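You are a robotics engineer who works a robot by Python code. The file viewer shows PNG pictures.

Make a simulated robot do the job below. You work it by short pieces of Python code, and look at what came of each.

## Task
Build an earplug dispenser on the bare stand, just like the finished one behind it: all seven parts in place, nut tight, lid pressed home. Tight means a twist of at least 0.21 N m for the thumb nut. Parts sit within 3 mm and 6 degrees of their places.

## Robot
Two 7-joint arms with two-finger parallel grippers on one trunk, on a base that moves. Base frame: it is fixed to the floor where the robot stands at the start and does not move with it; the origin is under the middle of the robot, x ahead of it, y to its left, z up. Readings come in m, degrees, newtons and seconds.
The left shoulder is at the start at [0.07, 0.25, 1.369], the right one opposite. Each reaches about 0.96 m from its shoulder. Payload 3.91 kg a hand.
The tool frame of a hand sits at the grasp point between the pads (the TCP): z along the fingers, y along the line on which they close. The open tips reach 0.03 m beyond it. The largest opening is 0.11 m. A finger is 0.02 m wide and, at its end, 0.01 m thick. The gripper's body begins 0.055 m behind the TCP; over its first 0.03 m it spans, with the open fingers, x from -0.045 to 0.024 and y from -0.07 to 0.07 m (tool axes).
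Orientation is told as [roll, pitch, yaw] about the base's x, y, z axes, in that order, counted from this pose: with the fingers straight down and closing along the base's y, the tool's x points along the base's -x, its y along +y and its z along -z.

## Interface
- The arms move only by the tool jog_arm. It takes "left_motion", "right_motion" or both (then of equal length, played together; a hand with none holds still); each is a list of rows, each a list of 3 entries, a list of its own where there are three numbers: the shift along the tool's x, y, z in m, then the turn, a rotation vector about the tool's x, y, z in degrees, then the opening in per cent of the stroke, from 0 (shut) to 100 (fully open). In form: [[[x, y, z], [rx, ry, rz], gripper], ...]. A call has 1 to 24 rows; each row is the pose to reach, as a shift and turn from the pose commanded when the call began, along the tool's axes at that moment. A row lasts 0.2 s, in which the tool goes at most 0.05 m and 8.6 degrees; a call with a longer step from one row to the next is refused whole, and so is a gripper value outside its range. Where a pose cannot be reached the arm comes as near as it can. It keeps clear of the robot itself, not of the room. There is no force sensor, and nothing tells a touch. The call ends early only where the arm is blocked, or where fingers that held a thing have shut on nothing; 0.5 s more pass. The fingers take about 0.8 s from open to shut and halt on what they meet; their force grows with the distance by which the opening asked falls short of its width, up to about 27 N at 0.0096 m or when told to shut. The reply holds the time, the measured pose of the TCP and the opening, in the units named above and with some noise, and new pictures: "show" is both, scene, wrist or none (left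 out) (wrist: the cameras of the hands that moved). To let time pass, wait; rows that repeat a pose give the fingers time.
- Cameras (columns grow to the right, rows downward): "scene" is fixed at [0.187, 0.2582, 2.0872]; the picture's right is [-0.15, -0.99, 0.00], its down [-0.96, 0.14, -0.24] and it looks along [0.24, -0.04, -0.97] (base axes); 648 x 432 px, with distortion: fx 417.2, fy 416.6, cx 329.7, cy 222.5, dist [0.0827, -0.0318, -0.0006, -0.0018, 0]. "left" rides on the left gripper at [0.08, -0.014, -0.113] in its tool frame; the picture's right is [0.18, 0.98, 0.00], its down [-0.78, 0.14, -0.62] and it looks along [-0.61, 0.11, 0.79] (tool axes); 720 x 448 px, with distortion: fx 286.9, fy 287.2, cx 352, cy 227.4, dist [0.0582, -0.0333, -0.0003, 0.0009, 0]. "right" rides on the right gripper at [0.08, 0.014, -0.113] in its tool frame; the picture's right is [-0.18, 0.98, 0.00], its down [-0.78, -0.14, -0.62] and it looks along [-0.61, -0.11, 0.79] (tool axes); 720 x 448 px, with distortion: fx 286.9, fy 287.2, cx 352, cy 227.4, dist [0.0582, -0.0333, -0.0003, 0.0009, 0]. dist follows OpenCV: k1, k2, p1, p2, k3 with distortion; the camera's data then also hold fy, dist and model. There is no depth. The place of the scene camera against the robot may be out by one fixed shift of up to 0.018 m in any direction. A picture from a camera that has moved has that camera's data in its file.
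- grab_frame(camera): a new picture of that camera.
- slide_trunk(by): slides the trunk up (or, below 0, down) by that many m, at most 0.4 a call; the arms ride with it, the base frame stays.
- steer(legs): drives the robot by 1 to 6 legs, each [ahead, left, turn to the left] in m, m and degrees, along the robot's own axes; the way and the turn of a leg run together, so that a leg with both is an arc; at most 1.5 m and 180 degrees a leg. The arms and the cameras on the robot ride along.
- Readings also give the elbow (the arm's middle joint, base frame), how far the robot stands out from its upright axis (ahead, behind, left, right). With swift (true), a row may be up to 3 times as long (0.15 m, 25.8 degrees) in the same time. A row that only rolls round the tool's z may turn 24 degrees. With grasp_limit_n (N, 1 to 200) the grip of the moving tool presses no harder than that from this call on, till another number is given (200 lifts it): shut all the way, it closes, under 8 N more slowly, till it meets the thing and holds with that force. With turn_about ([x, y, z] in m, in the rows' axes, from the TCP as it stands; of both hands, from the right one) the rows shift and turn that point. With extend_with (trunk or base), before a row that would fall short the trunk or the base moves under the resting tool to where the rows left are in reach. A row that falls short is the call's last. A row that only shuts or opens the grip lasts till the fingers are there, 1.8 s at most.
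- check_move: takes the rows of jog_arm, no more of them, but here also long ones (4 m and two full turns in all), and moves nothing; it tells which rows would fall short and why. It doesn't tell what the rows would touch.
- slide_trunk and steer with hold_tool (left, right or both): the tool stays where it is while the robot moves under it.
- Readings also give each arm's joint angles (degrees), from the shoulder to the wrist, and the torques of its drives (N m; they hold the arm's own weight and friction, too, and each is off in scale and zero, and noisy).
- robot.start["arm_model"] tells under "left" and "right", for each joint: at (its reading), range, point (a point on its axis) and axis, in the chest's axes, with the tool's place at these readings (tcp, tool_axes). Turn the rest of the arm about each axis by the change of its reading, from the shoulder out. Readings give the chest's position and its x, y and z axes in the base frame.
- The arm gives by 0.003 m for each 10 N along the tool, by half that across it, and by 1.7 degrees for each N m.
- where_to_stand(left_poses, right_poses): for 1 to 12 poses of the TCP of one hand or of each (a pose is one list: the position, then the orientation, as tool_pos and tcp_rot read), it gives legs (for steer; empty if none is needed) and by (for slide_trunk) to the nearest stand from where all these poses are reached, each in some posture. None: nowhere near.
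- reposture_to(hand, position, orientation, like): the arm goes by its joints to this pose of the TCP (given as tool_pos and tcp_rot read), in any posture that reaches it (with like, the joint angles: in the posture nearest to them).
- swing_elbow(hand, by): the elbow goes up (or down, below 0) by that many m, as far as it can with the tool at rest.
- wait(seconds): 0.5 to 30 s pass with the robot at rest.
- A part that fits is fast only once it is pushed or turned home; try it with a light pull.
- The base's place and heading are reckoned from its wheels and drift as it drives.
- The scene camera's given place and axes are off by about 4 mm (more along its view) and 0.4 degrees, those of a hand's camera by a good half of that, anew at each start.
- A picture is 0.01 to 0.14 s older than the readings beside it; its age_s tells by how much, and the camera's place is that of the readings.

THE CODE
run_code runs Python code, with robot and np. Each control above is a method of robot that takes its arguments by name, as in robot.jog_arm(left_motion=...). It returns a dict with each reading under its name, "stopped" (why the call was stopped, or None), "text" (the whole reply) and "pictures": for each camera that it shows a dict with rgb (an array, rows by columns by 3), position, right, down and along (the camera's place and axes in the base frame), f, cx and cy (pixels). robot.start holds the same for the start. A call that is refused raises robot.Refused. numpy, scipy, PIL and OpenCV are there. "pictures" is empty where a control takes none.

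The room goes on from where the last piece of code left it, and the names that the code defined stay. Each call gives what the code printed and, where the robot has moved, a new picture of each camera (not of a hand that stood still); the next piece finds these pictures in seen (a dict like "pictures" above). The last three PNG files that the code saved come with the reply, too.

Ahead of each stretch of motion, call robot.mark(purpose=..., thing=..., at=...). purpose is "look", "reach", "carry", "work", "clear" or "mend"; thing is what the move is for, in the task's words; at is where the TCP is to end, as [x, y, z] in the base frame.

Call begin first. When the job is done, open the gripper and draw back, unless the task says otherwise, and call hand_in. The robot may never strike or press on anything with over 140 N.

Request:
begin()

```text
The code runs in /workdir/runs/start0.
t: 0.0
left_tool_pos: [0.6588, 0.2338, 1.0959]
left_tcp_rot: [0.1, 0.1, -0.1]
left_finger_gap: 0.1104
left_joint angles: [54.4, 29.9, -44.9, 86.4, 55.9, -109.6, 38.0]
left_joint torques: [28.17, 2.86, 6.03, 6.28, 0.16, 0.09, -0.42]
left_elbow: [0.3664, 0.4339, 1.1759]
right_tool_pos: [0.2137, -0.5327, 1.1105]
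right_tcp_rot: [0.1, 0.1, 0.0]
right_finger_gap: 0.11
right_joint angles: [67.5, -2.0, 91.7, 136.7, 107.6, 104.6, 47.2]
right_joint torques: [16.2, 2.98, -7.1, 3.14, -0.07, -0.07, -0.1]
right_elbow: [0.4401, -0.2559, 1.2158]
trunk travel left (down, up): [-0.804, 0.136]
robot x, y, heading: [-0.0018, 0.0009, -0.3]
stands out: [0.714, 0.29, 0.525, 0.603]
chest position: [0.0047, 0.0003, 1.3695]
chest axes: [[1.0, 0.0, -0.0038], [0.0, 1.0, 0.0001], [0.0038, -0.0001, 1.0]]
at 0 s; pictures: scene, right, left
```

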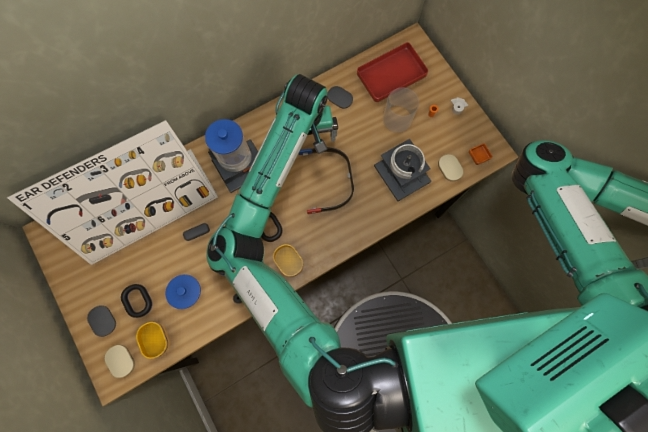

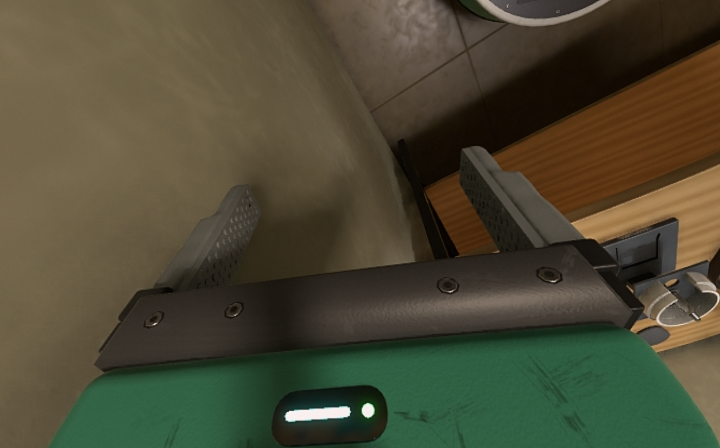

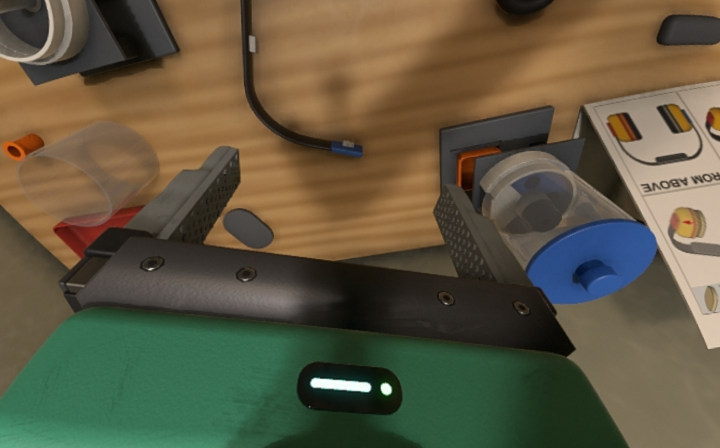

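```python
import cv2, json
from PIL import Image
S=robot.start
print(S.keys())
for k,v in S.items():
    if k not in('pictures','text'): print(k,v)
for c,p in S['pictures'].items():
    print(c,{k:v for k,v in p.items() if k!='rgb'})
def crop(p,x0,y0,x1,y1,s,name):
    im=Image.fromarray(p['rgb'][y0:y1,x0:x1]).resize((int((x1-x0)*s),int((y1-y0)*s)),Image.BICUBIC); im.save(name)
sc=S['pictures']['scene']
crop(sc,340,20,540,220,5,'a.png')
crop(sc,170,90,370,250,5,'b.png')
crop(S['pictures']['left'],400,80,720,330,3.5,'c.png')
```

```text
dict_keys(['stopped', 'text', 't', 'left_tool_pos', 'left_tcp_rot', 'left_finger_gap', 'left_joint angles', 'left_joint torques', 'left_elbow', 'right_tool_pos', 'right_tcp_rot', 'right_finger_gap', 'right_joint angles', 'right_joint torques', 'right_elbow', 'trunk travel left (down, up)', 'robot x, y, heading', 'stands out', 'chest position', 'chest axes', 'pictures', 'arm_model'])
stopped None
t 0.0
left_tool_pos [0.6588, 0.2338, 1.0959]
left_tcp_rot [0.1, 0.1, -0.1]
left_finger_gap 0.1104
left_joint angles [54.4, 29.9, -44.9, 86.4, 55.9, -109.6, 38.0]
left_joint torques [28.17, 2.86, 6.03, 6.28, 0.16, 0.09, -0.42]
left_elbow [0.3664, 0.4339, 1.1759]
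right_tool_pos [0.2137, -0.5327, 1.1105]
right_tcp_rot [0.1, 0.1, 0.0]
right_finger_gap 0.11
right_joint angles [67.5, -2.0, 91.7, 136.7, 107.6, 104.6, 47.2]
right_joint torques [16.2, 2.98, -7.1, 3.14, -0.07, -0.07, -0.1]
right_elbow [0.4401, -0.2559, 1.2158]
trunk travel left (down, up) [-0.804, 0.136]
robot x, y, heading [-0.0018, 0.0009, -0.3]
stands out [0.714, 0.29, 0.525, 0.603]
chest position [0.0047, 0.0003, 1.3695]
chest axes [[1.0, 0.0, -0.0038], [0.0, 1.0, 0.0001], [0.0038, -0.0001, 1.0]]
arm_model {'left': {'at': [54.43, 29.94, -44.95, 86.38, 55.87, -109.63, 37.97], 'range': [[-66.0, 170.0], [-23.0, 147.0], [-147.0, 147.0], [2.0, 144.0], [-164.0, 164.0], [-115.0, 115.0], [-172.0, 172.0]], 'point': [[0.0648, 0.1745, 0.0006], [0.0648, 0.2501, 0.0006], [0.1496, 0.31, -0.0596], [0.3614, 0.4374, -0.1925], [0.4623, 0.3796, -0.1626], [0.6485, 0.2338, -0.0769], [0.6489, 0.2338, -0.1319]], 'axis': [[0.0, -1.0, 0.0001], [0.5786, 0.0, 0.8156], [-0.7068, -0.499, 0.5014], [-0.1207, -0.6134, -0.7805], [-0.7402, 0.5795, -0.341], [-0.6152, -0.7883, -0.0042], [-0.0067, -0.0001, 1.0]], 'slides': [False, False, False, False, False, False, False], 'tcp': [0.6498, 0.2338, -0.2669], 'tool_axes': [[-1.0, 0.0, -0.0067], [0.0, 1.0, 0.0001], [0.0067, 0.0001, -1.0]]}, 'right': {'at': [67.51, -1.98, 91.67, 136.7, 107.61, 104.64, 47.18], 'range': [[-66.0, 170.0], [-23.0, 147.0], [-147.0, 147.0], [2.0, 144.0], [-164.0, 164.0], [-115.0, 115.0], [-172.0, 172.0]], 'point': [[0.0648, -0.1743, 0.0006], [0.0648, -0.2499, 0.0006], [0.1758, -0.2458, -0.0448], [0.4351, -0.2561, -0.1517], [0.3701, -0.3542, -0.1281], [0.2044, -0.533, -0.0656], [0.2048, -0.5329, -0.1206]], 'axis': [[0.0, -1.0, 0.0001], [-0.3789, -0.0001, -0.9254], [0.9249, 0.0346, -0.3787], [-0.3797, 0.0291, -0.9247], [-0.6587, -0.7103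, 0.2482], [0.734, -0.6791, 0.0044], [0.0064, 0.0005, -1.0]], 'slides': [False, False, False, False, False, False, False], 'tcp': [0.2056, -0.5329, -0.2556], 'tool_axes': [[-1.0, -0.0008, -0.0064], [-0.0008, 1.0, 0.0005], [0.0064, 0.0005, -1.0]]}}
scene {'position': array([0.187 , 0.2582, 2.0872]), 'right': array([-0.1466, -0.9892,  0.    ]), 'down': array([-0.9597,  0.1423, -0.2425]), 'along': array([ 0.2398, -0.0356, -0.9702]), 'f': 417.2, 'cx': 329.7, 'cy': 222.5, 'fy': 416.6, 'dist': array([ 0.0827, -0.0318, -0.0006, -0.0018,  0.    ]), 'model': 'radial', 'age_s': 0.106}
right {'position': array([ 0.1336, -0.5191,  1.2241]), 'right': array([ 0.1769,  0.9842, -0.    ]), 'down': array([ 0.7768, -0.1396,  0.614 ]), 'along': array([ 0.6044, -0.1086, -0.7892]), 'f': 286.9, 'cx': 352.0, 'cy': 227.4, 'fy': 287.2, 'dist': array([ 0.0582, -0.0333, -0.0003,  0.0009,  0.    ]), 'model': 'radial', 'age_s': 0.022}
left {'position': array([0.5779, 0.2185, 1.2107]), 'right': array([-1.777e-01,  9.841e-01, -2.000e-04]), 'down': array([0.7761, 0.1403, 0.6149]), 'along': array([ 0.6051,  0.1092, -0.7887]), 'f': 286.9, 'cx': 352.0, 'cy': 227.4, 'fy': 287.2, 'dist': array([ 0.0582, -0.0333, -0.0003,  0.0009,  0.    ]), 'model': 'radial', 'age_s': 0.018}
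at 0 s; pictures: a.png, b.png, c.png
```

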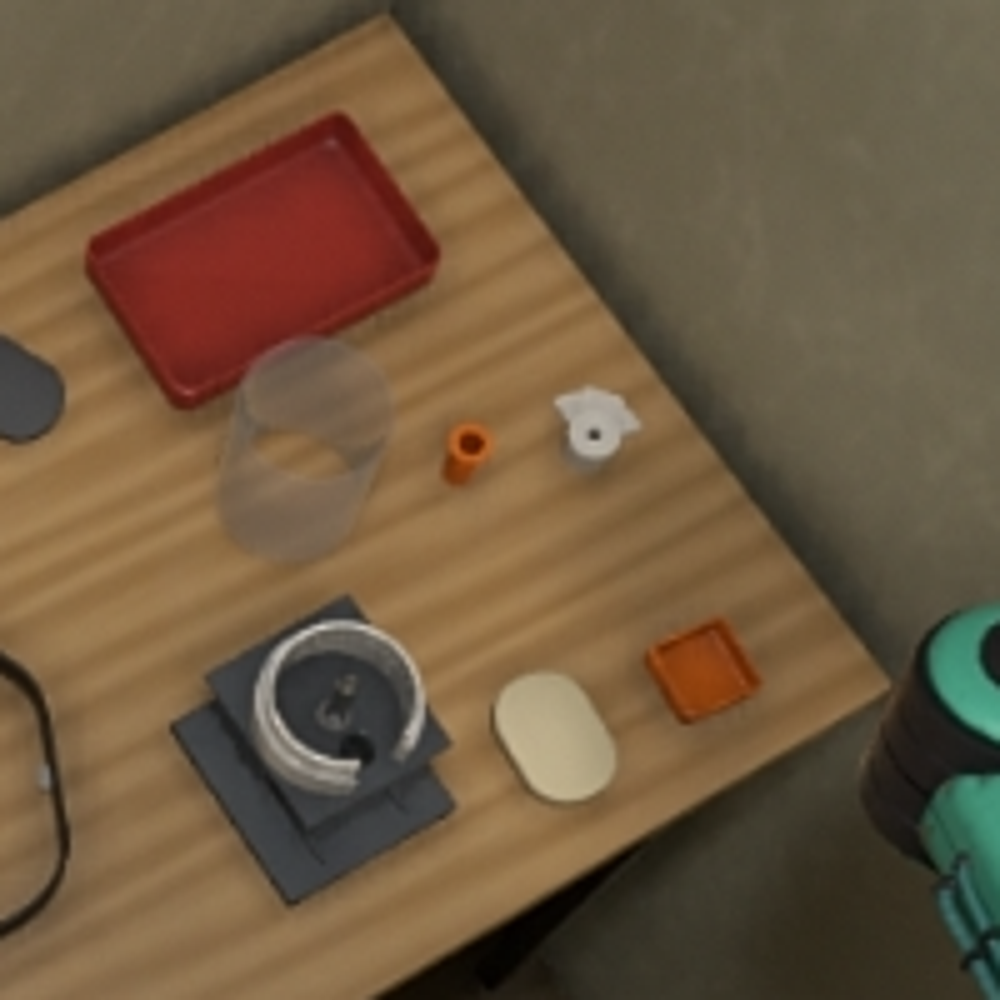

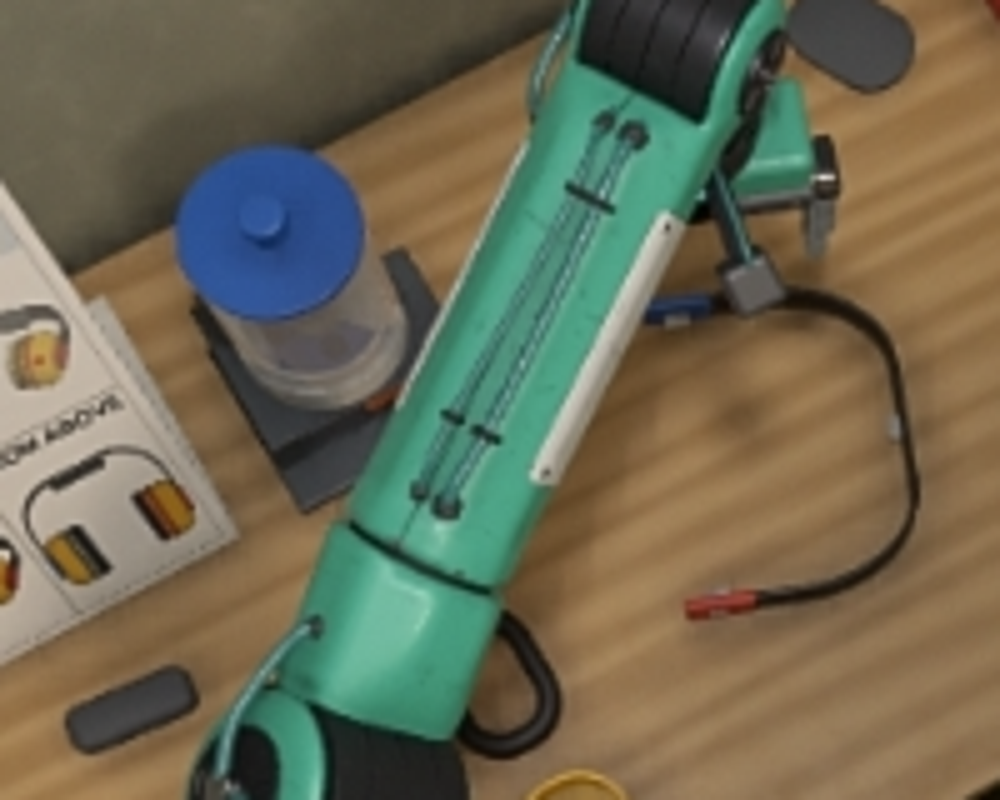

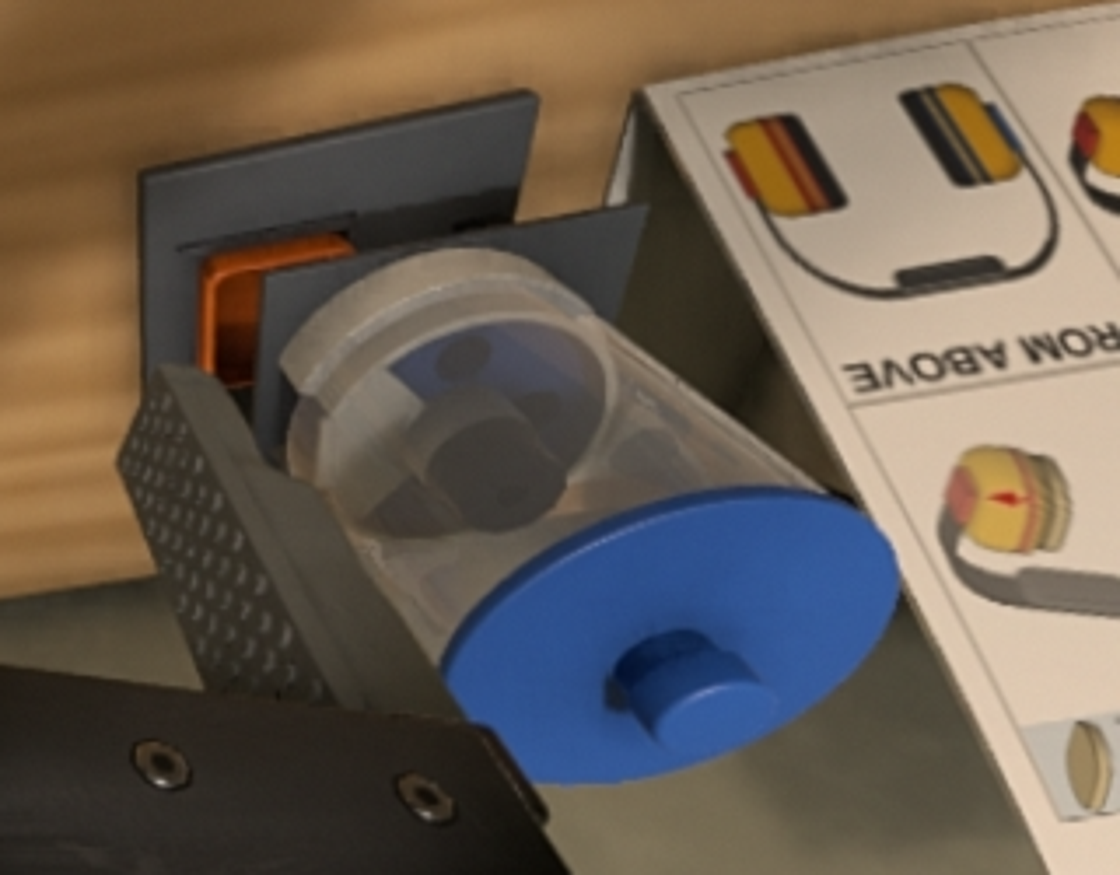

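```python
def grab(cam,n=1):
    ims=[]
    for i in range(n):
        r=robot.grab_frame(camera=cam); p=r['pictures'][cam]; ims.append(p['rgb'].astype(np.float32))
    p=dict(p); p['rgb']=np.clip(np.mean(ims,0)+0.5,0,255).astype(np.uint8); p['r']={k:v for k,v in r.items() if k!='pictures'}
    return p
sc0=grab('scene',4); l0=grab('left',4); r0=grab('right',4)
print(sc0['r'])
crop(sc0,0,0,648,432,2.4,'a.png')
crop(sc0,70,200,330,410,5,'b.png')
crop(r0,580,200,720,360,7,'c.png')
```

```text
{'stopped': None, 'text': 'taken', 'taken': ''}
at 0 s; pictures: a.png, b.png, c.png
```

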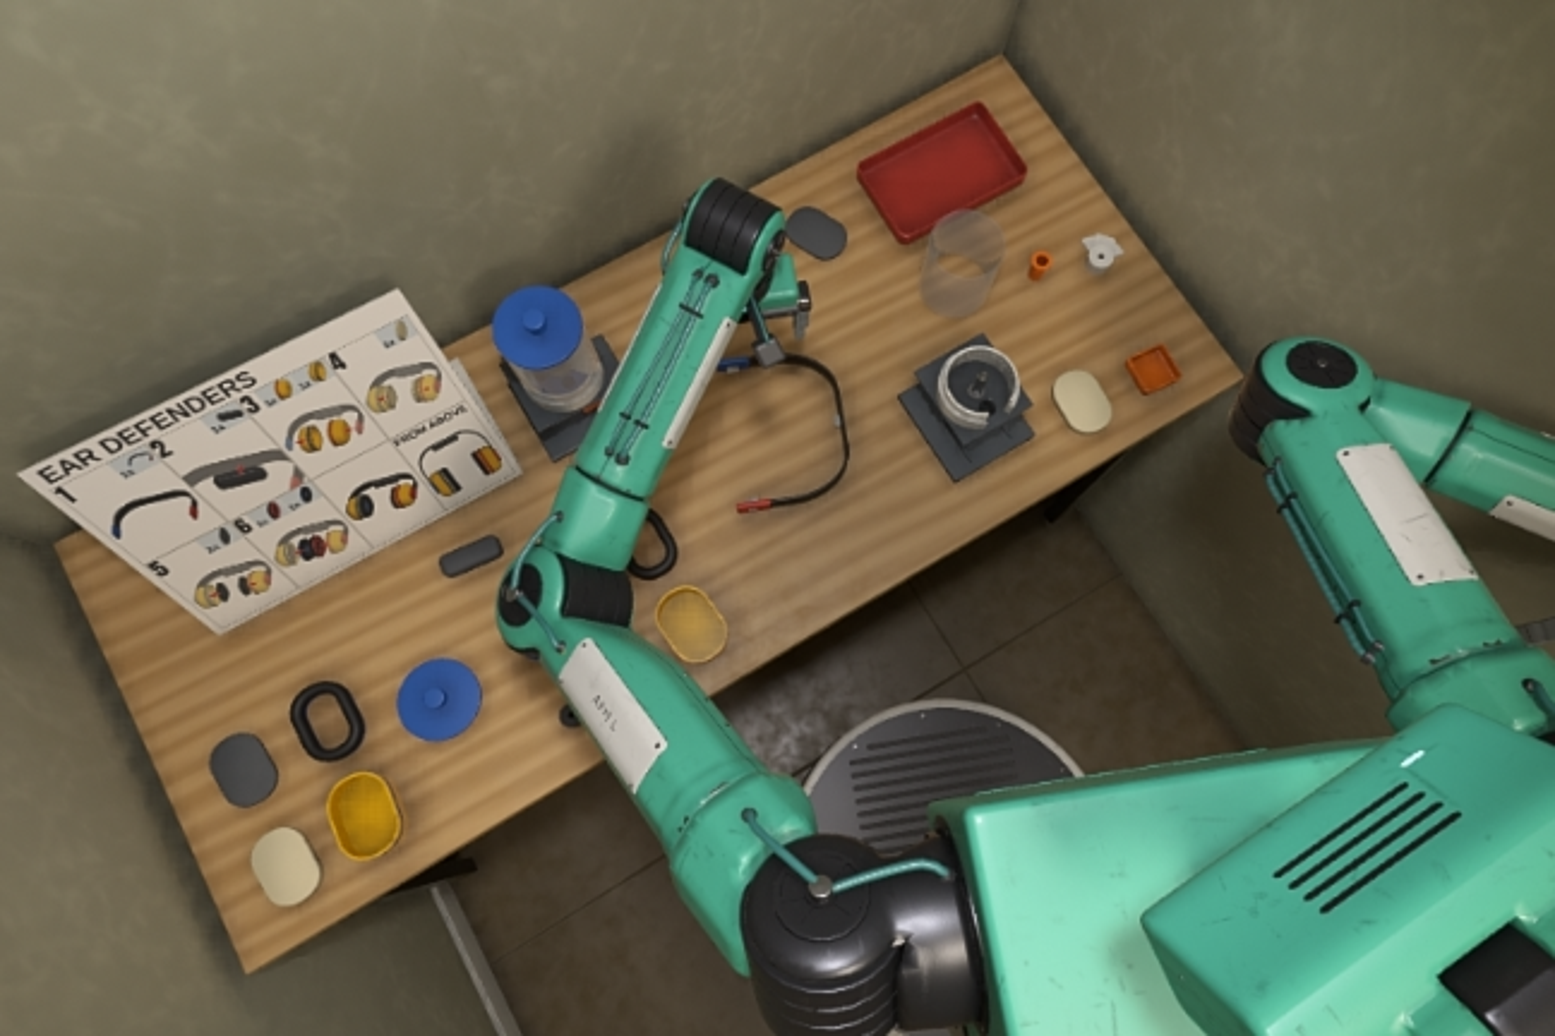

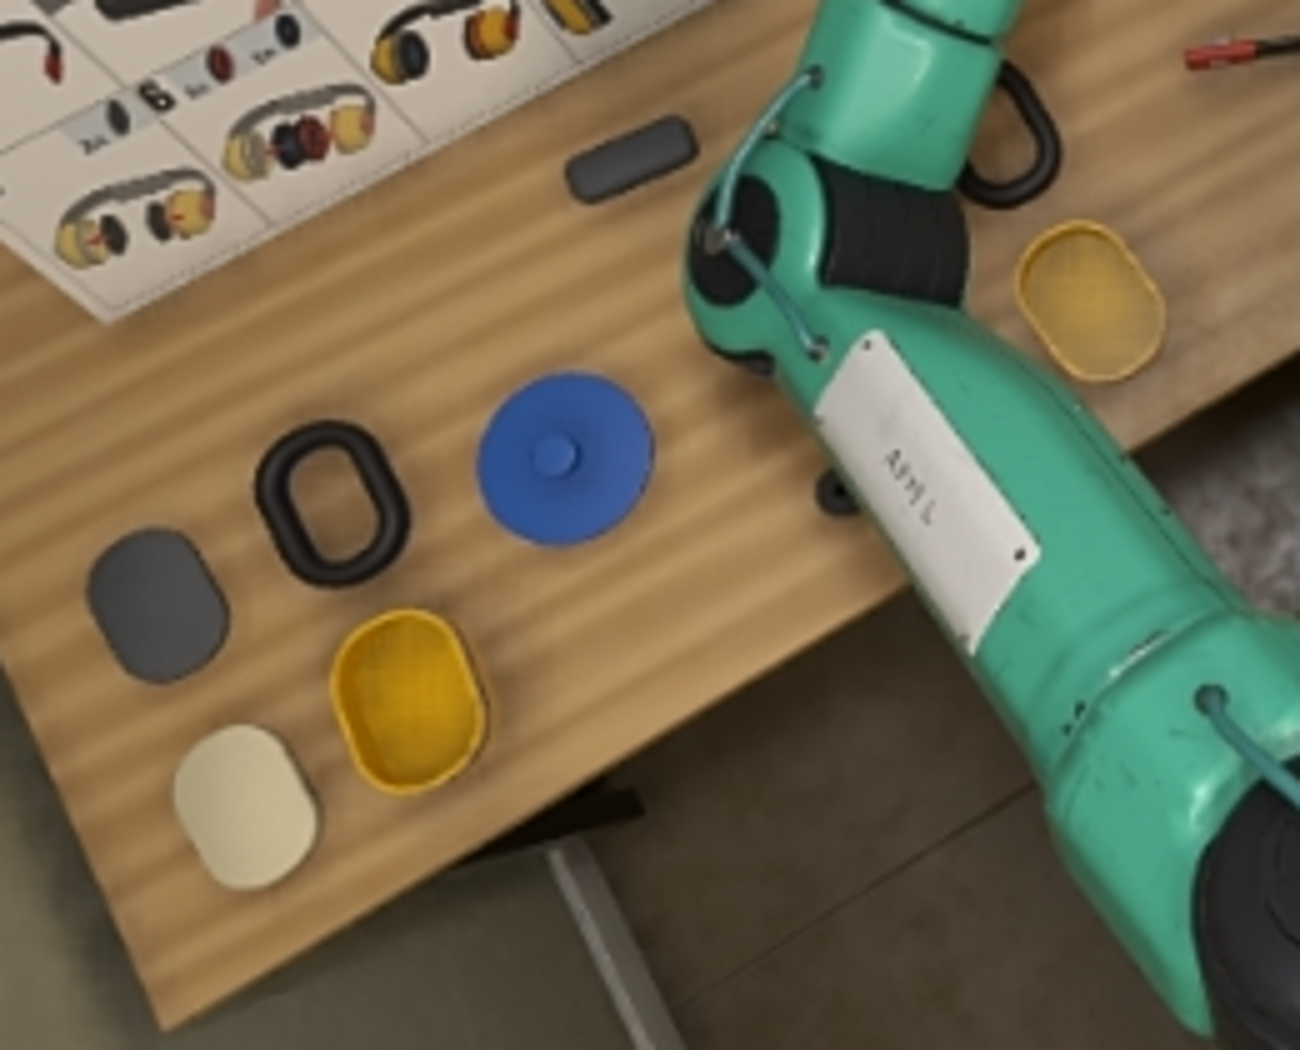

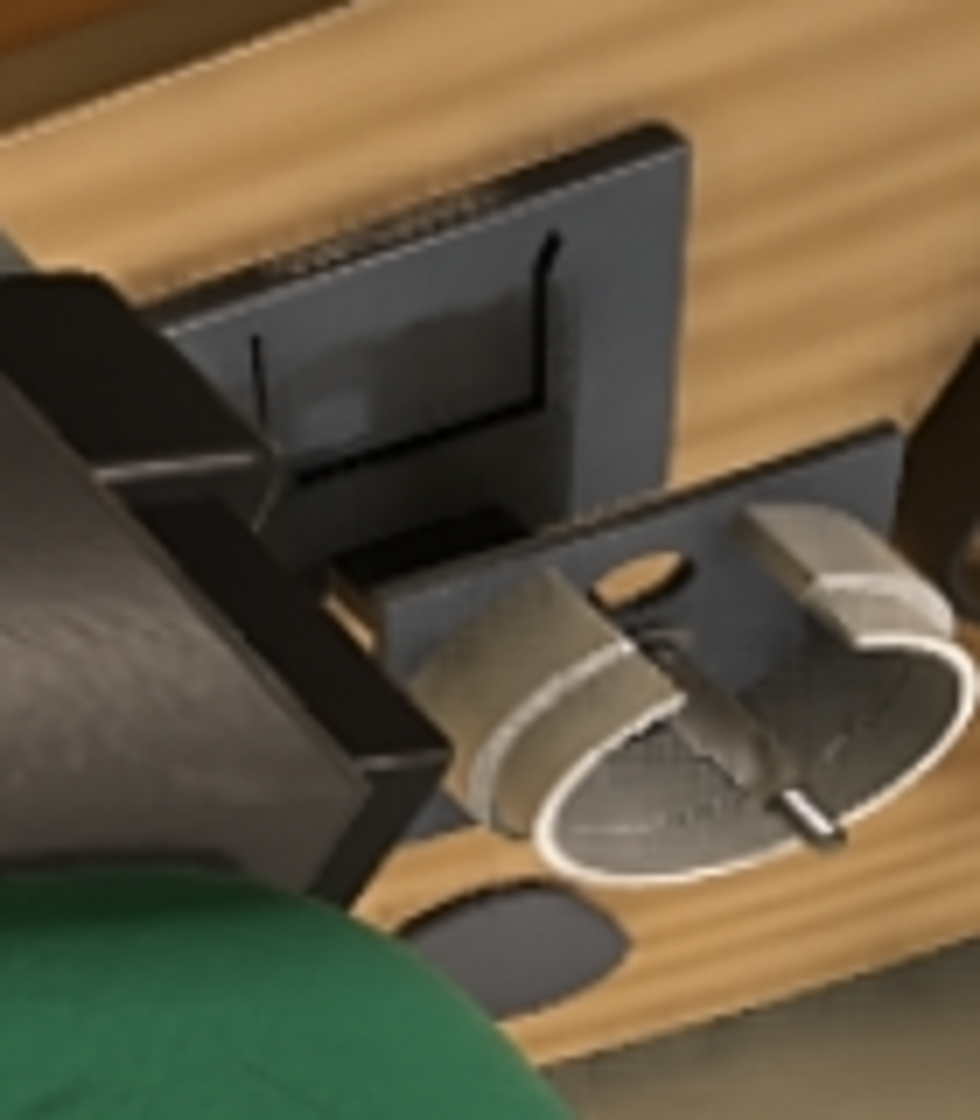

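```python
from scipy.spatial.transform import Rotation as Rot
from scipy.optimize import least_squares
np.set_printoptions(precision=4,suppress=True,linewidth=150)
def KD(p): return np.array([[p['f'],0,p['cx']],[0,p['fy'],p['cy']],[0,0,1.]]),np.array(p['dist'],float)
def RC(p):
    M=np.array([p['right'],p['down'],p['along']],float); u,s,vt=np.linalg.svd(M); return u@vt
def ray(p,uv):
    K,D=KD(p); n=cv2.undistortPointsIter(np.array([[uv]],float),K,D,None,None,(3,100,1e-9))[0,0]
    d=RC(p).T@np.array([n[0],n[1],1]); return np.array(p['position'],float),d/np.linalg.norm(d)
def onz(p,uv,z):
    o,d=ray(p,uv); return o+d*(z-o[2])/d[2]
def proj(p,P):
    P=np.atleast_2d(np.array(P,float)); K,D=KD(p); Q=(P-np.array(p['position']))@RC(p).T
    x=Q[:,0]/Q[:,2]; y=Q[:,1]/Q[:,2]; r2=x*x+y*y; k=1+D[0]*r2+D[1]*r2*r2
    xd=x*k+2*D[2]*x*y+D[3]*(r2+2*x*x); yd=y*k+D[2]*(r2+2*y*y)+2*D[3]*x*y
    return np.stack([K[0,0]*xd+K[0,2],K[1,1]*yd+K[1,2]],1)
def tri(*obs):
    A=np.zeros((3,3));b=np.zeros(3);rs=[ray(p,uv) for p,uv in obs]
    for o,d in rs:
        M=np.eye(3)-np.outer(d,d);A+=M;b+=M@o
    X=np.linalg.solve(A,b); return X,[round(float(np.linalg.norm(np.cross(X-o,d))),4) for o,d in rs]
def view(p,x0,y0,x1,y1,s,name,curves=(),pts=(),gamma=1,grid=20,rot=False):
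    x0=max(int(x0),0);y0=max(int(y0),0);x1=min(int(x1),p['rgb'].shape[1]);y1=min(int(y1),p['rgb'].shape[0])
    a=p['rgb'][y0:y1,x0:x1].astype(np.float32)/255
    a=cv2.resize(a,None,fx=s,fy=s,interpolation=cv2.INTER_CUBIC)
    a=(np.clip(a,0,1)**gamma*255).astype(np.uint8).copy()
    T=lambda uv:(np.array(uv,float)-[x0,y0]+0.5)*s-0.5
    cols=[(0,255,0),(255,0,255),(0,255,255),(255,255,0),(255,60,60),(255,255,255)]
    for i,c in enumerate(curves):
        q=T(proj(p,c)); cv2.polylines(a,[np.round(q*16).astype(np.int32)],False,cols[i%6],1,cv2.LINE_AA,4)
    for i,c in enumerate(pts):
        q=T(proj(p,c)[0] if len(c)==3 else c); cv2.drawMarker(a,(int(round(q[0])),int(round(q[1]))),cols[i%6] if len(pts)<12 else cols[4],cv2.MARKER_CROSS,9 if len(pts)<12 else 3,1)
    if grid:
        for u in range(-(-x0//grid)*grid,x1,grid):
            X=int(T((u,0))[0]); cv2.line(a,(X,0),(X,8),(255,255,0),1); cv2.putText(a,str(u),(X-12,20),0,0.4,(255,255,0),1)
            for v in range(-(-y0//grid)*grid,y1,grid):
                Y=int(T((0,v))[1]); cv2.circle(a,(X,Y),1,(255,255,0),-1)
        for v in range(-(-y0//grid)*grid,y1,grid):
            Y=int(T((0,v))[1]); cv2.line(a,(0,Y),(8,Y),(255,255,0),1); cv2.putText(a,str(v),(10,Y+4),0,0.4,(255,255,0),1)
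    if rot: a=a[::-1,::-1]
    Image.fromarray(a).save(name)
view(l0,0,0,260,260,4.5,'a.png',gamma=0.7)
view(l0,420,90,680,320,4.5,'b.png',gamma=0.7)
view(sc0,365,80,505,210,8,'c.png',gamma=0.7,grid=10)
```

```text
at 0 s; pictures: a.png, b.png, c.png
```

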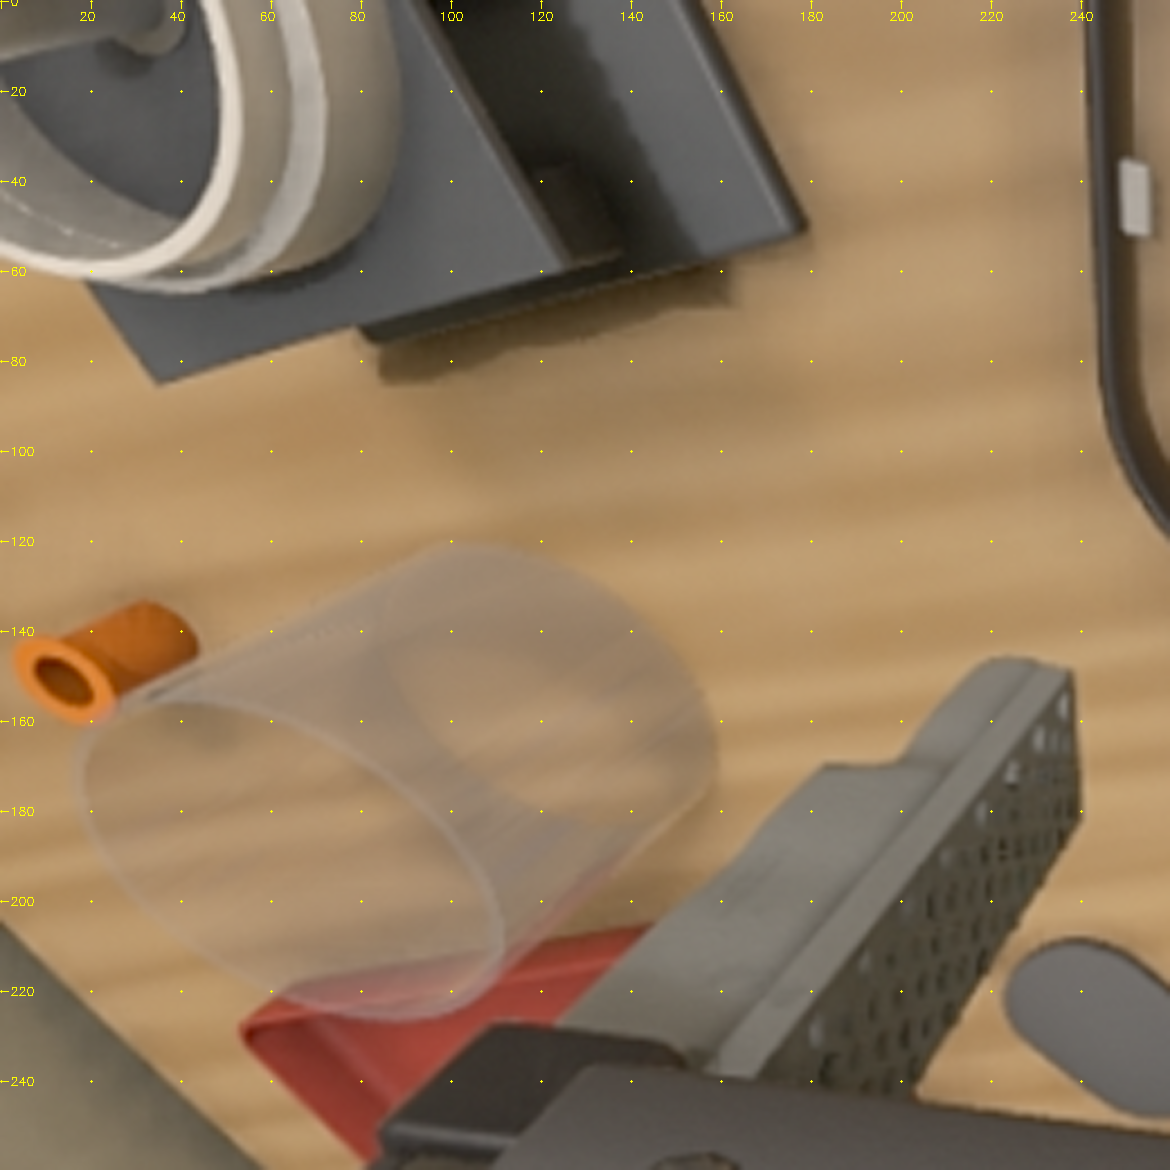

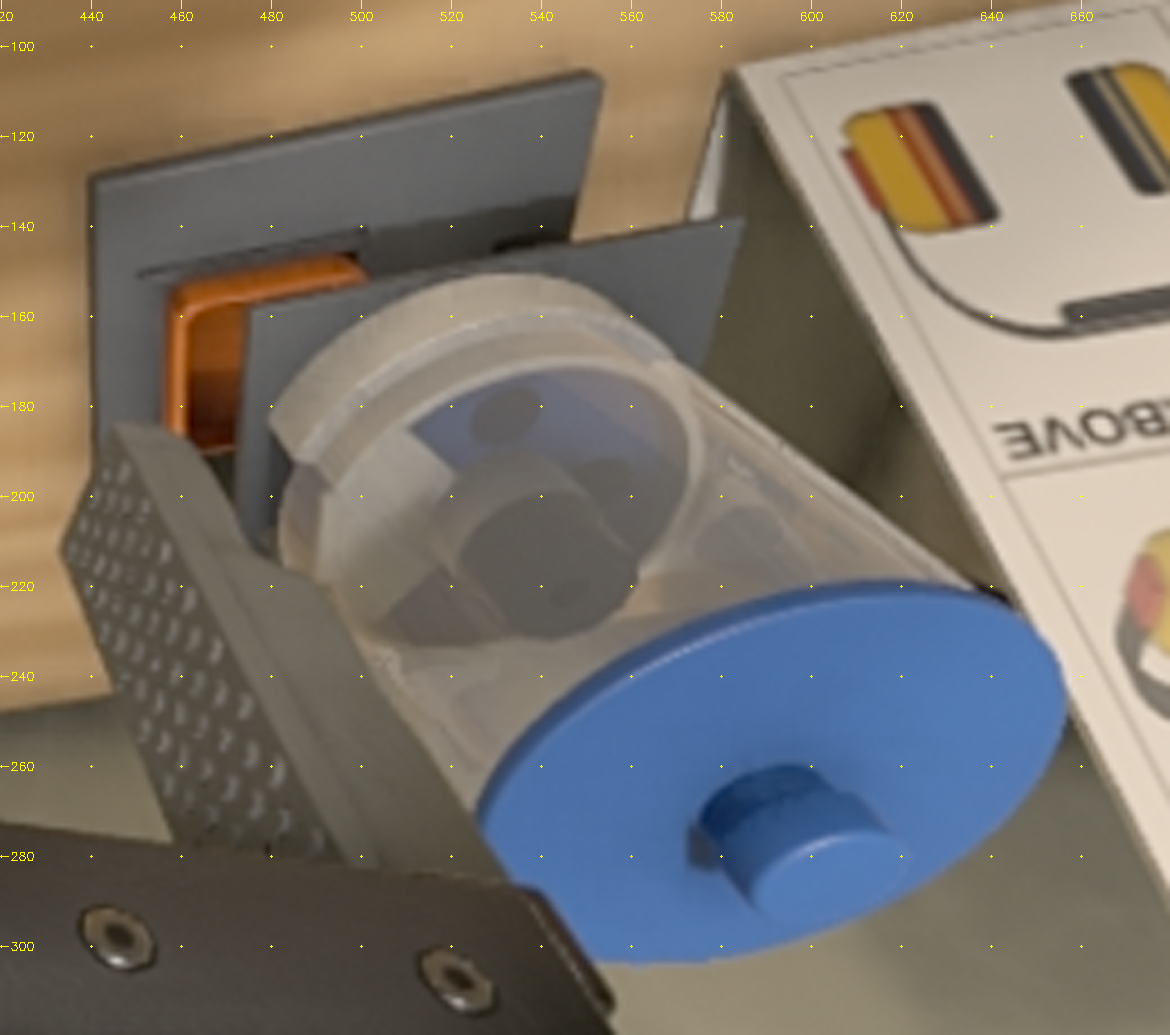

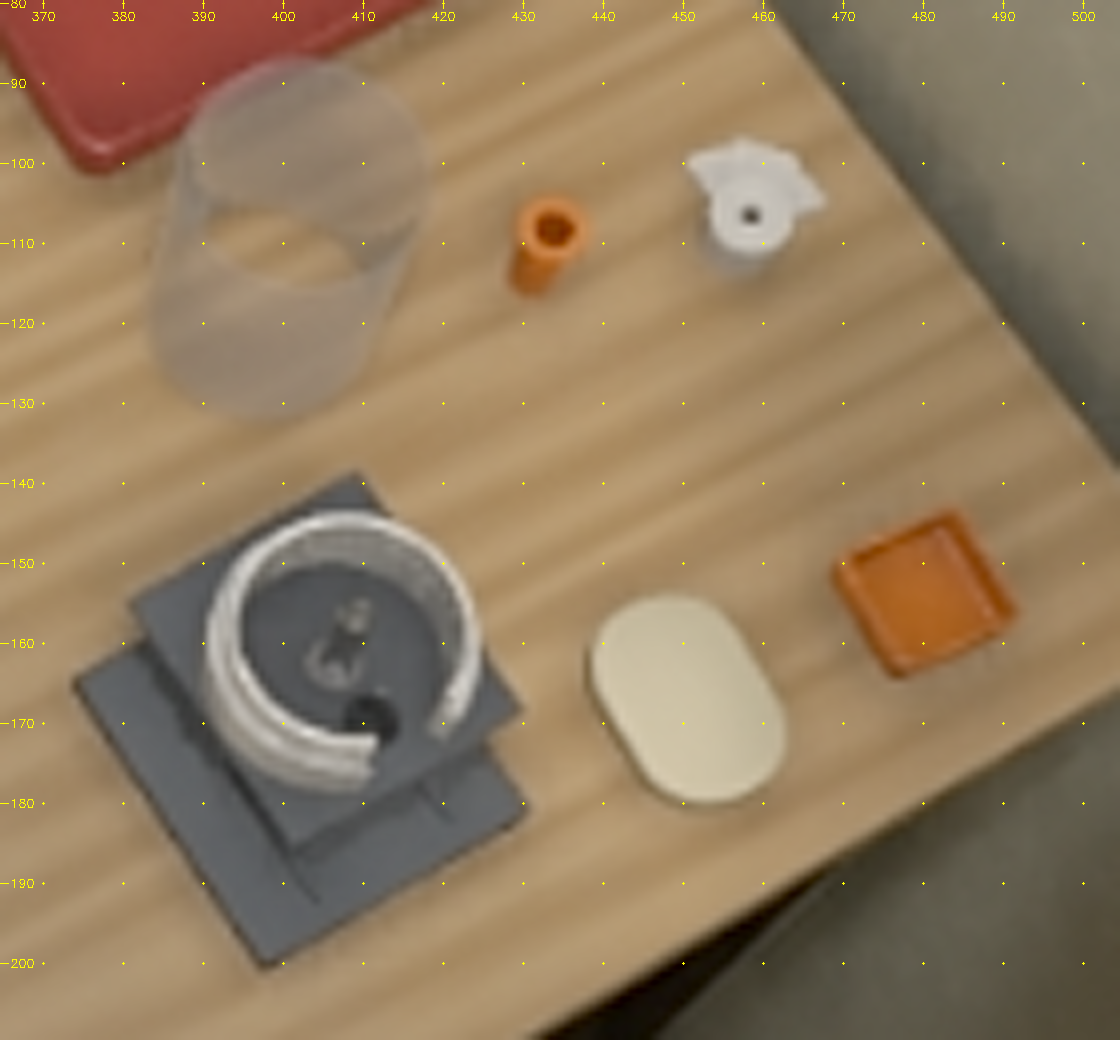

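```python
R7=lambda x,y:(580+(x+.5)/7-.5,200+(y+.5)/7-.5)
print('base back-left',tri((sc0,(373.7,165)),(l0,(175,50.5))))
print('deck back-left',tri((sc0,(380.5,155)),(l0,(124,59))))
print('deck back-right',tri((sc0,(409,138.3)),(l0,(35,85))))
print('sleeve top',tri((sc0,(433.8,108.3)),(l0,(14,151))))
print('base front-left',tri((sc0,(398,200.3)),(r0,R7(690,145))))
print('deck front-left',tri((sc0,(401,186)),(r0,R7(902,432))))
print('stud top',tri((sc0,(409,156)),(r0,R7(832,840))))
print('hole',tri((sc0,(410.8,169.8)),(r0,R7(642,582))))
print('model knob',tri((sc0,(222,132.7)),(l0,(604,286))))
print('model base corner',tri((sc0,(230.5,191.3)),(l0,(439.5,129.5))),tri((sc0,(230.5,191.3)),(l0,(554,107))))
print('grey pad',tri((sc0,(339.5,96.5)),(l0,(248,228))))
print('head pad',tri((sc0,(196,231.5)),(l0,(692,30))))
```

```text
base back-left (array([0.6502, 0.0513, 0.8702]), [0.0, 0.0])
deck back-left (array([0.6532, 0.0369, 0.9308]), [0.002, 0.002])
deck back-right (array([ 0.6947, -0.0591,  0.9205]), [0.0046, 0.0046])
sleeve top (array([ 0.8058, -0.172 ,  0.8669]), [0.0065, 0.0065])
base front-left (array([ 0.5391, -0.0129,  0.8119]), [0.0037, 0.0037])
deck front-left (array([ 0.5623, -0.0144,  0.8888]), [0.0021, 0.0021])
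stud top (array([ 0.6326, -0.0418,  0.9456]), [0.0012, 0.0012])
hole (array([ 0.6082, -0.0528,  0.8881]), [0.0031, 0.0031])
model knob (array([0.7362, 0.4716, 1.0386]), [0.0011, 0.0011])
model base corner (array([ 0.9504,  0.6729, -0.0388]), [0.0091, 0.0091]) (array([0.6488, 0.5093, 0.7999]), [0.0059, 0.0059])
grey pad (array([0.9165, 0.1065, 0.8243]), [0.0118, 0.0118])
head pad (array([0.5334, 0.6273, 0.7966]), [0.0058, 0.0058])
at 0 s; pictures: none, as the robot has not moved
```

```python
zt=0.812
for n,uv,z in [('tableFR',(518,158),zt),('tableBR',(417.5,22.5),zt),('tableFL',(103,405),zt),('tableBL',(22,226),zt),
 ('tray',(480,154),zt+.01),('cover',(458.5,106.5),zt+.035),('sleeve',(431,113),zt),('tube',(398,118.5),zt),('lid',(183,291.5),zt+.01),('nut',(237,298),zt+.01),('wheel?',(224,268),zt),
 ('bFL',(398,200.3),zt+.008),('bFR',(431,181),zt+.008),('bBL',(373.7,165),zt+.008),('dBL',(380.5,155),.89),('dBR',(409,138.3),.89),('dFR',(430,168.5),.89),('dFL',(401,186),.89)]:
    print(n,onz(sc0,uv,z))
view(sc0,195,245,265,315,14,'a.png',gamma=0.6,grid=10)
view(sc0,195,110,275,200,12,'b.png',gamma=0.6,grid=10)
view(l0,470,150,600,260,9,'c.png',gamma=0.9,grid=10)
```

```text
tableFR [ 0.6254 -0.4214  0.812 ]
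tableBR [ 1.1721 -0.1994  0.812 ]
tableFL [0.0794 0.9054 0.812 ]
tableBL [0.6277 1.1354 0.812 ]
tray [ 0.654  -0.3012  0.822 ]
cover [ 0.817  -0.2588  0.847 ]
sleeve [ 0.8258 -0.1787  0.812 ]
tube [ 0.823  -0.0667  0.812 ]
lid [0.3545 0.6729 0.822 ]
nut [0.3111 0.518  0.822 ]
wheel? [0.4078 0.5508 0.812 ]
bFL [ 0.5403 -0.0129  0.82  ]
bFR [ 0.5881 -0.1287  0.82  ]
bBL [0.6693 0.0427 0.82  ]
dBL [0.6718 0.0284 0.89  ]
dBR [ 0.7131 -0.0682  0.89  ]
dFR [ 0.6058 -0.1124  0.89  ]
dFL [ 0.5638 -0.0152  0.89  ]
at 0 s; pictures: a.png, b.png, c.png
```

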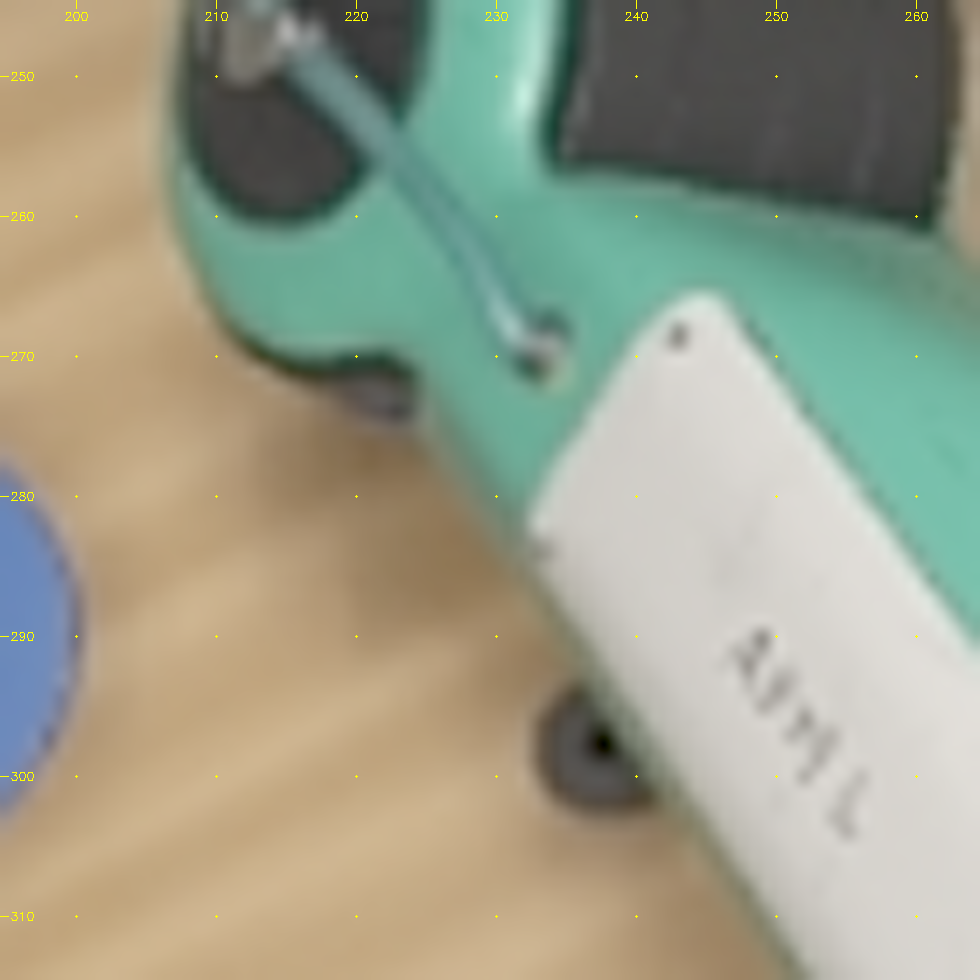

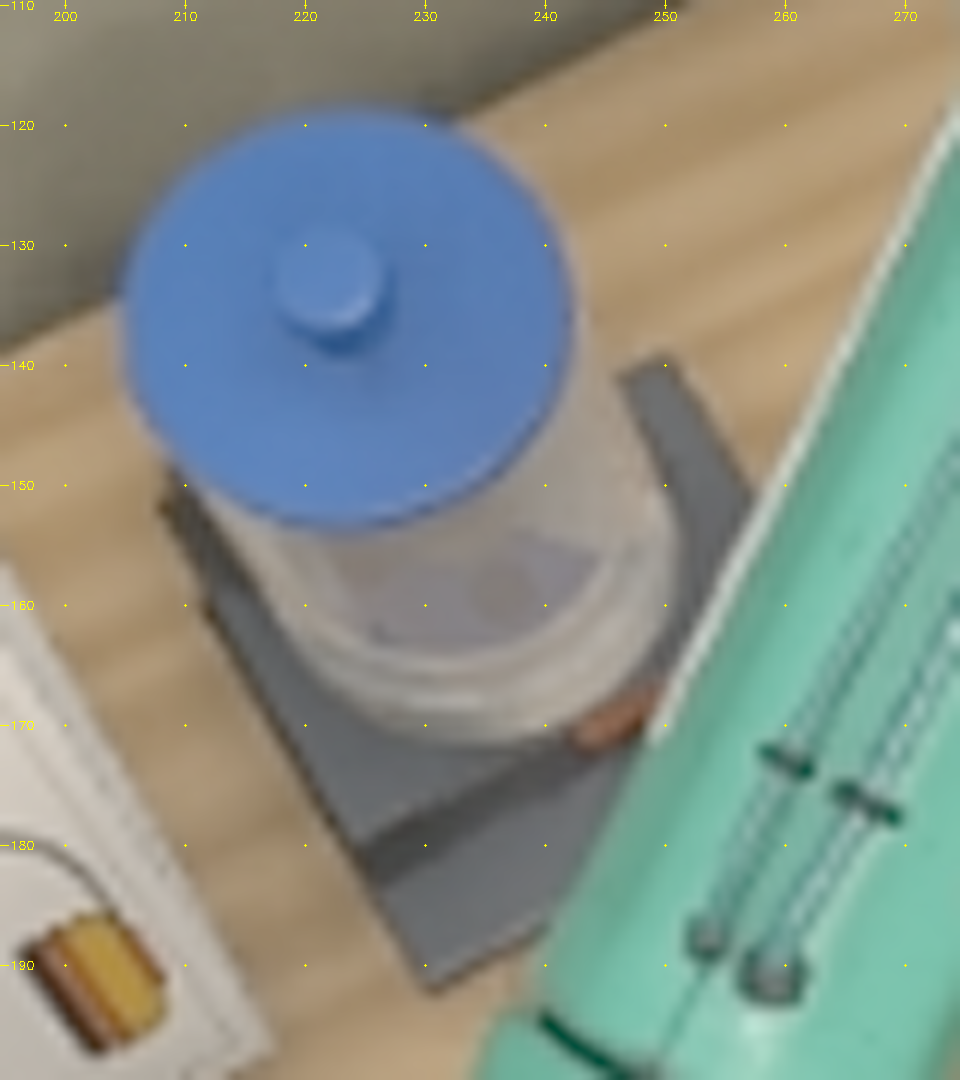

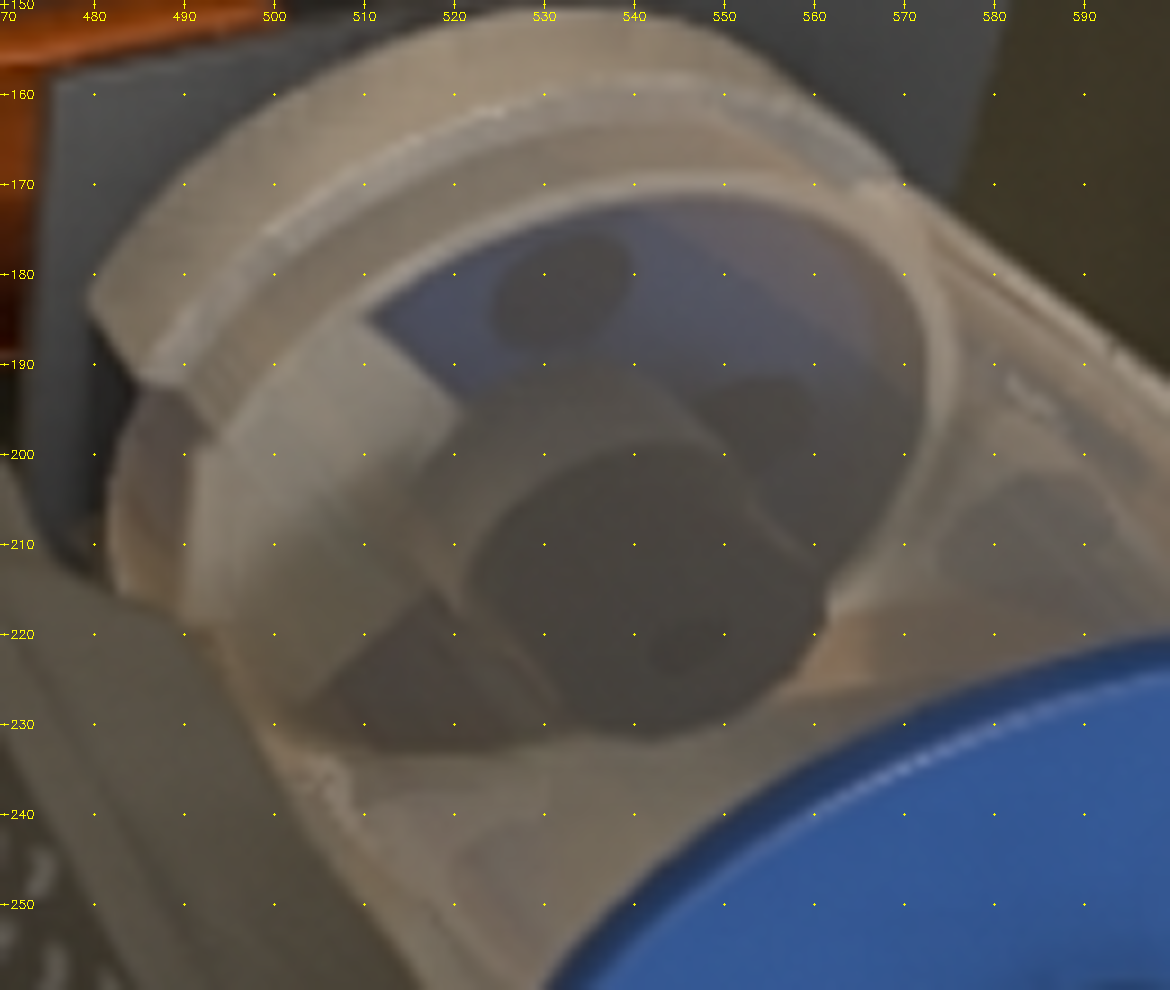

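```python
TH=np.radians(22.4); U=np.array([np.cos(TH),np.sin(TH),0]); V=np.array([-np.sin(TH),np.cos(TH),0]); Z=np.array([0,0,1.])
uv_=lambda P:np.array([np.dot(P,U),np.dot(P,V),P[2]])
for uv in [(447,226),(470,257),(515,308)]: print('floor/wall scene',uv_(onz(sc0,uv,0)))
for uv in [(315,10),(370,110),(395,160)]: print('floor/wall right',uv_(onz(r0,uv,0)))
for uv in [(336,328),(390,292),(450,321)]: print('base rim',onz(sc0,uv,0.25))
R0=np.diag([-1.,1,-1])
def rpy2R(r): return Rot.from_euler('xyz',r,degrees=True).as_matrix()@R0
def R2rpy(R): return Rot.from_matrix(R@R0).as_euler('xyz',degrees=True)
print(robot.where_to_stand(right_poses=[[0.826,-0.179,0.86,0,0,22],[0.817,-0.259,0.85,0,0,22],[0.823,-0.067,0.92,0,0,22],[0.654,-0.30,0.84,0,-50,22],[0.6,-0.055,0.85,0,-50,22],[0.635,-0.042,1.08,0,0,22]],
   left_poses=[[0.311,0.518,0.85,0,0,0],[0.3545,0.673,0.86,0,0,0],[0.635,-0.042,0.95,0,0,0],[0.635,-0.042,1.1,0,0,0]]))
r=robot.check_move(right_motion=[[[-0.4,0.35,0.1],[0,0,-22],100]])
print(r)
```

```text
floor/wall scene [ 0.3953 -0.6062  0.    ]
floor/wall scene [ 0.2051 -0.6126  0.    ]
floor/wall scene [-0.1068 -0.6509  0.    ]
floor/wall right [-0.1166 -0.6517  0.    ]
floor/wall right [ 0.2577 -0.6562  0.    ]
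floor/wall right [ 0.5063 -0.6697  0.    ]
base rim [0.1793 0.232  0.25  ]
base rim [ 0.2944 -0.0227  0.25  ]
base rim [ 0.1388 -0.2518  0.25  ]
{'stopped': None, 'text': 'legs: [[0.225, 0.0, 0.0]]\nby: 0.0', 'legs': [[0.225, 0.0, 0.0]], 'by': 0.0, 'pictures': {}}
{'stopped': None, 'text': "right hand would fall short: row 1 (row 1: the arm would meet the robot's body; short by 0.263 m and 11.0 degrees; another posture of the arm reaches the last pose; with extend_with the robot looks for a place from which the rows are in reach)", 'right hand would fall short': "row 1 (row 1: the arm would meet the robot's body; short by 0.263 m and 11.0 degrees; another posture of the arm reaches the last pose; with extend_with the robot looks for a place from which the rows are in reach)", 'pictures': {}}
at 0 s; pictures: scene
```

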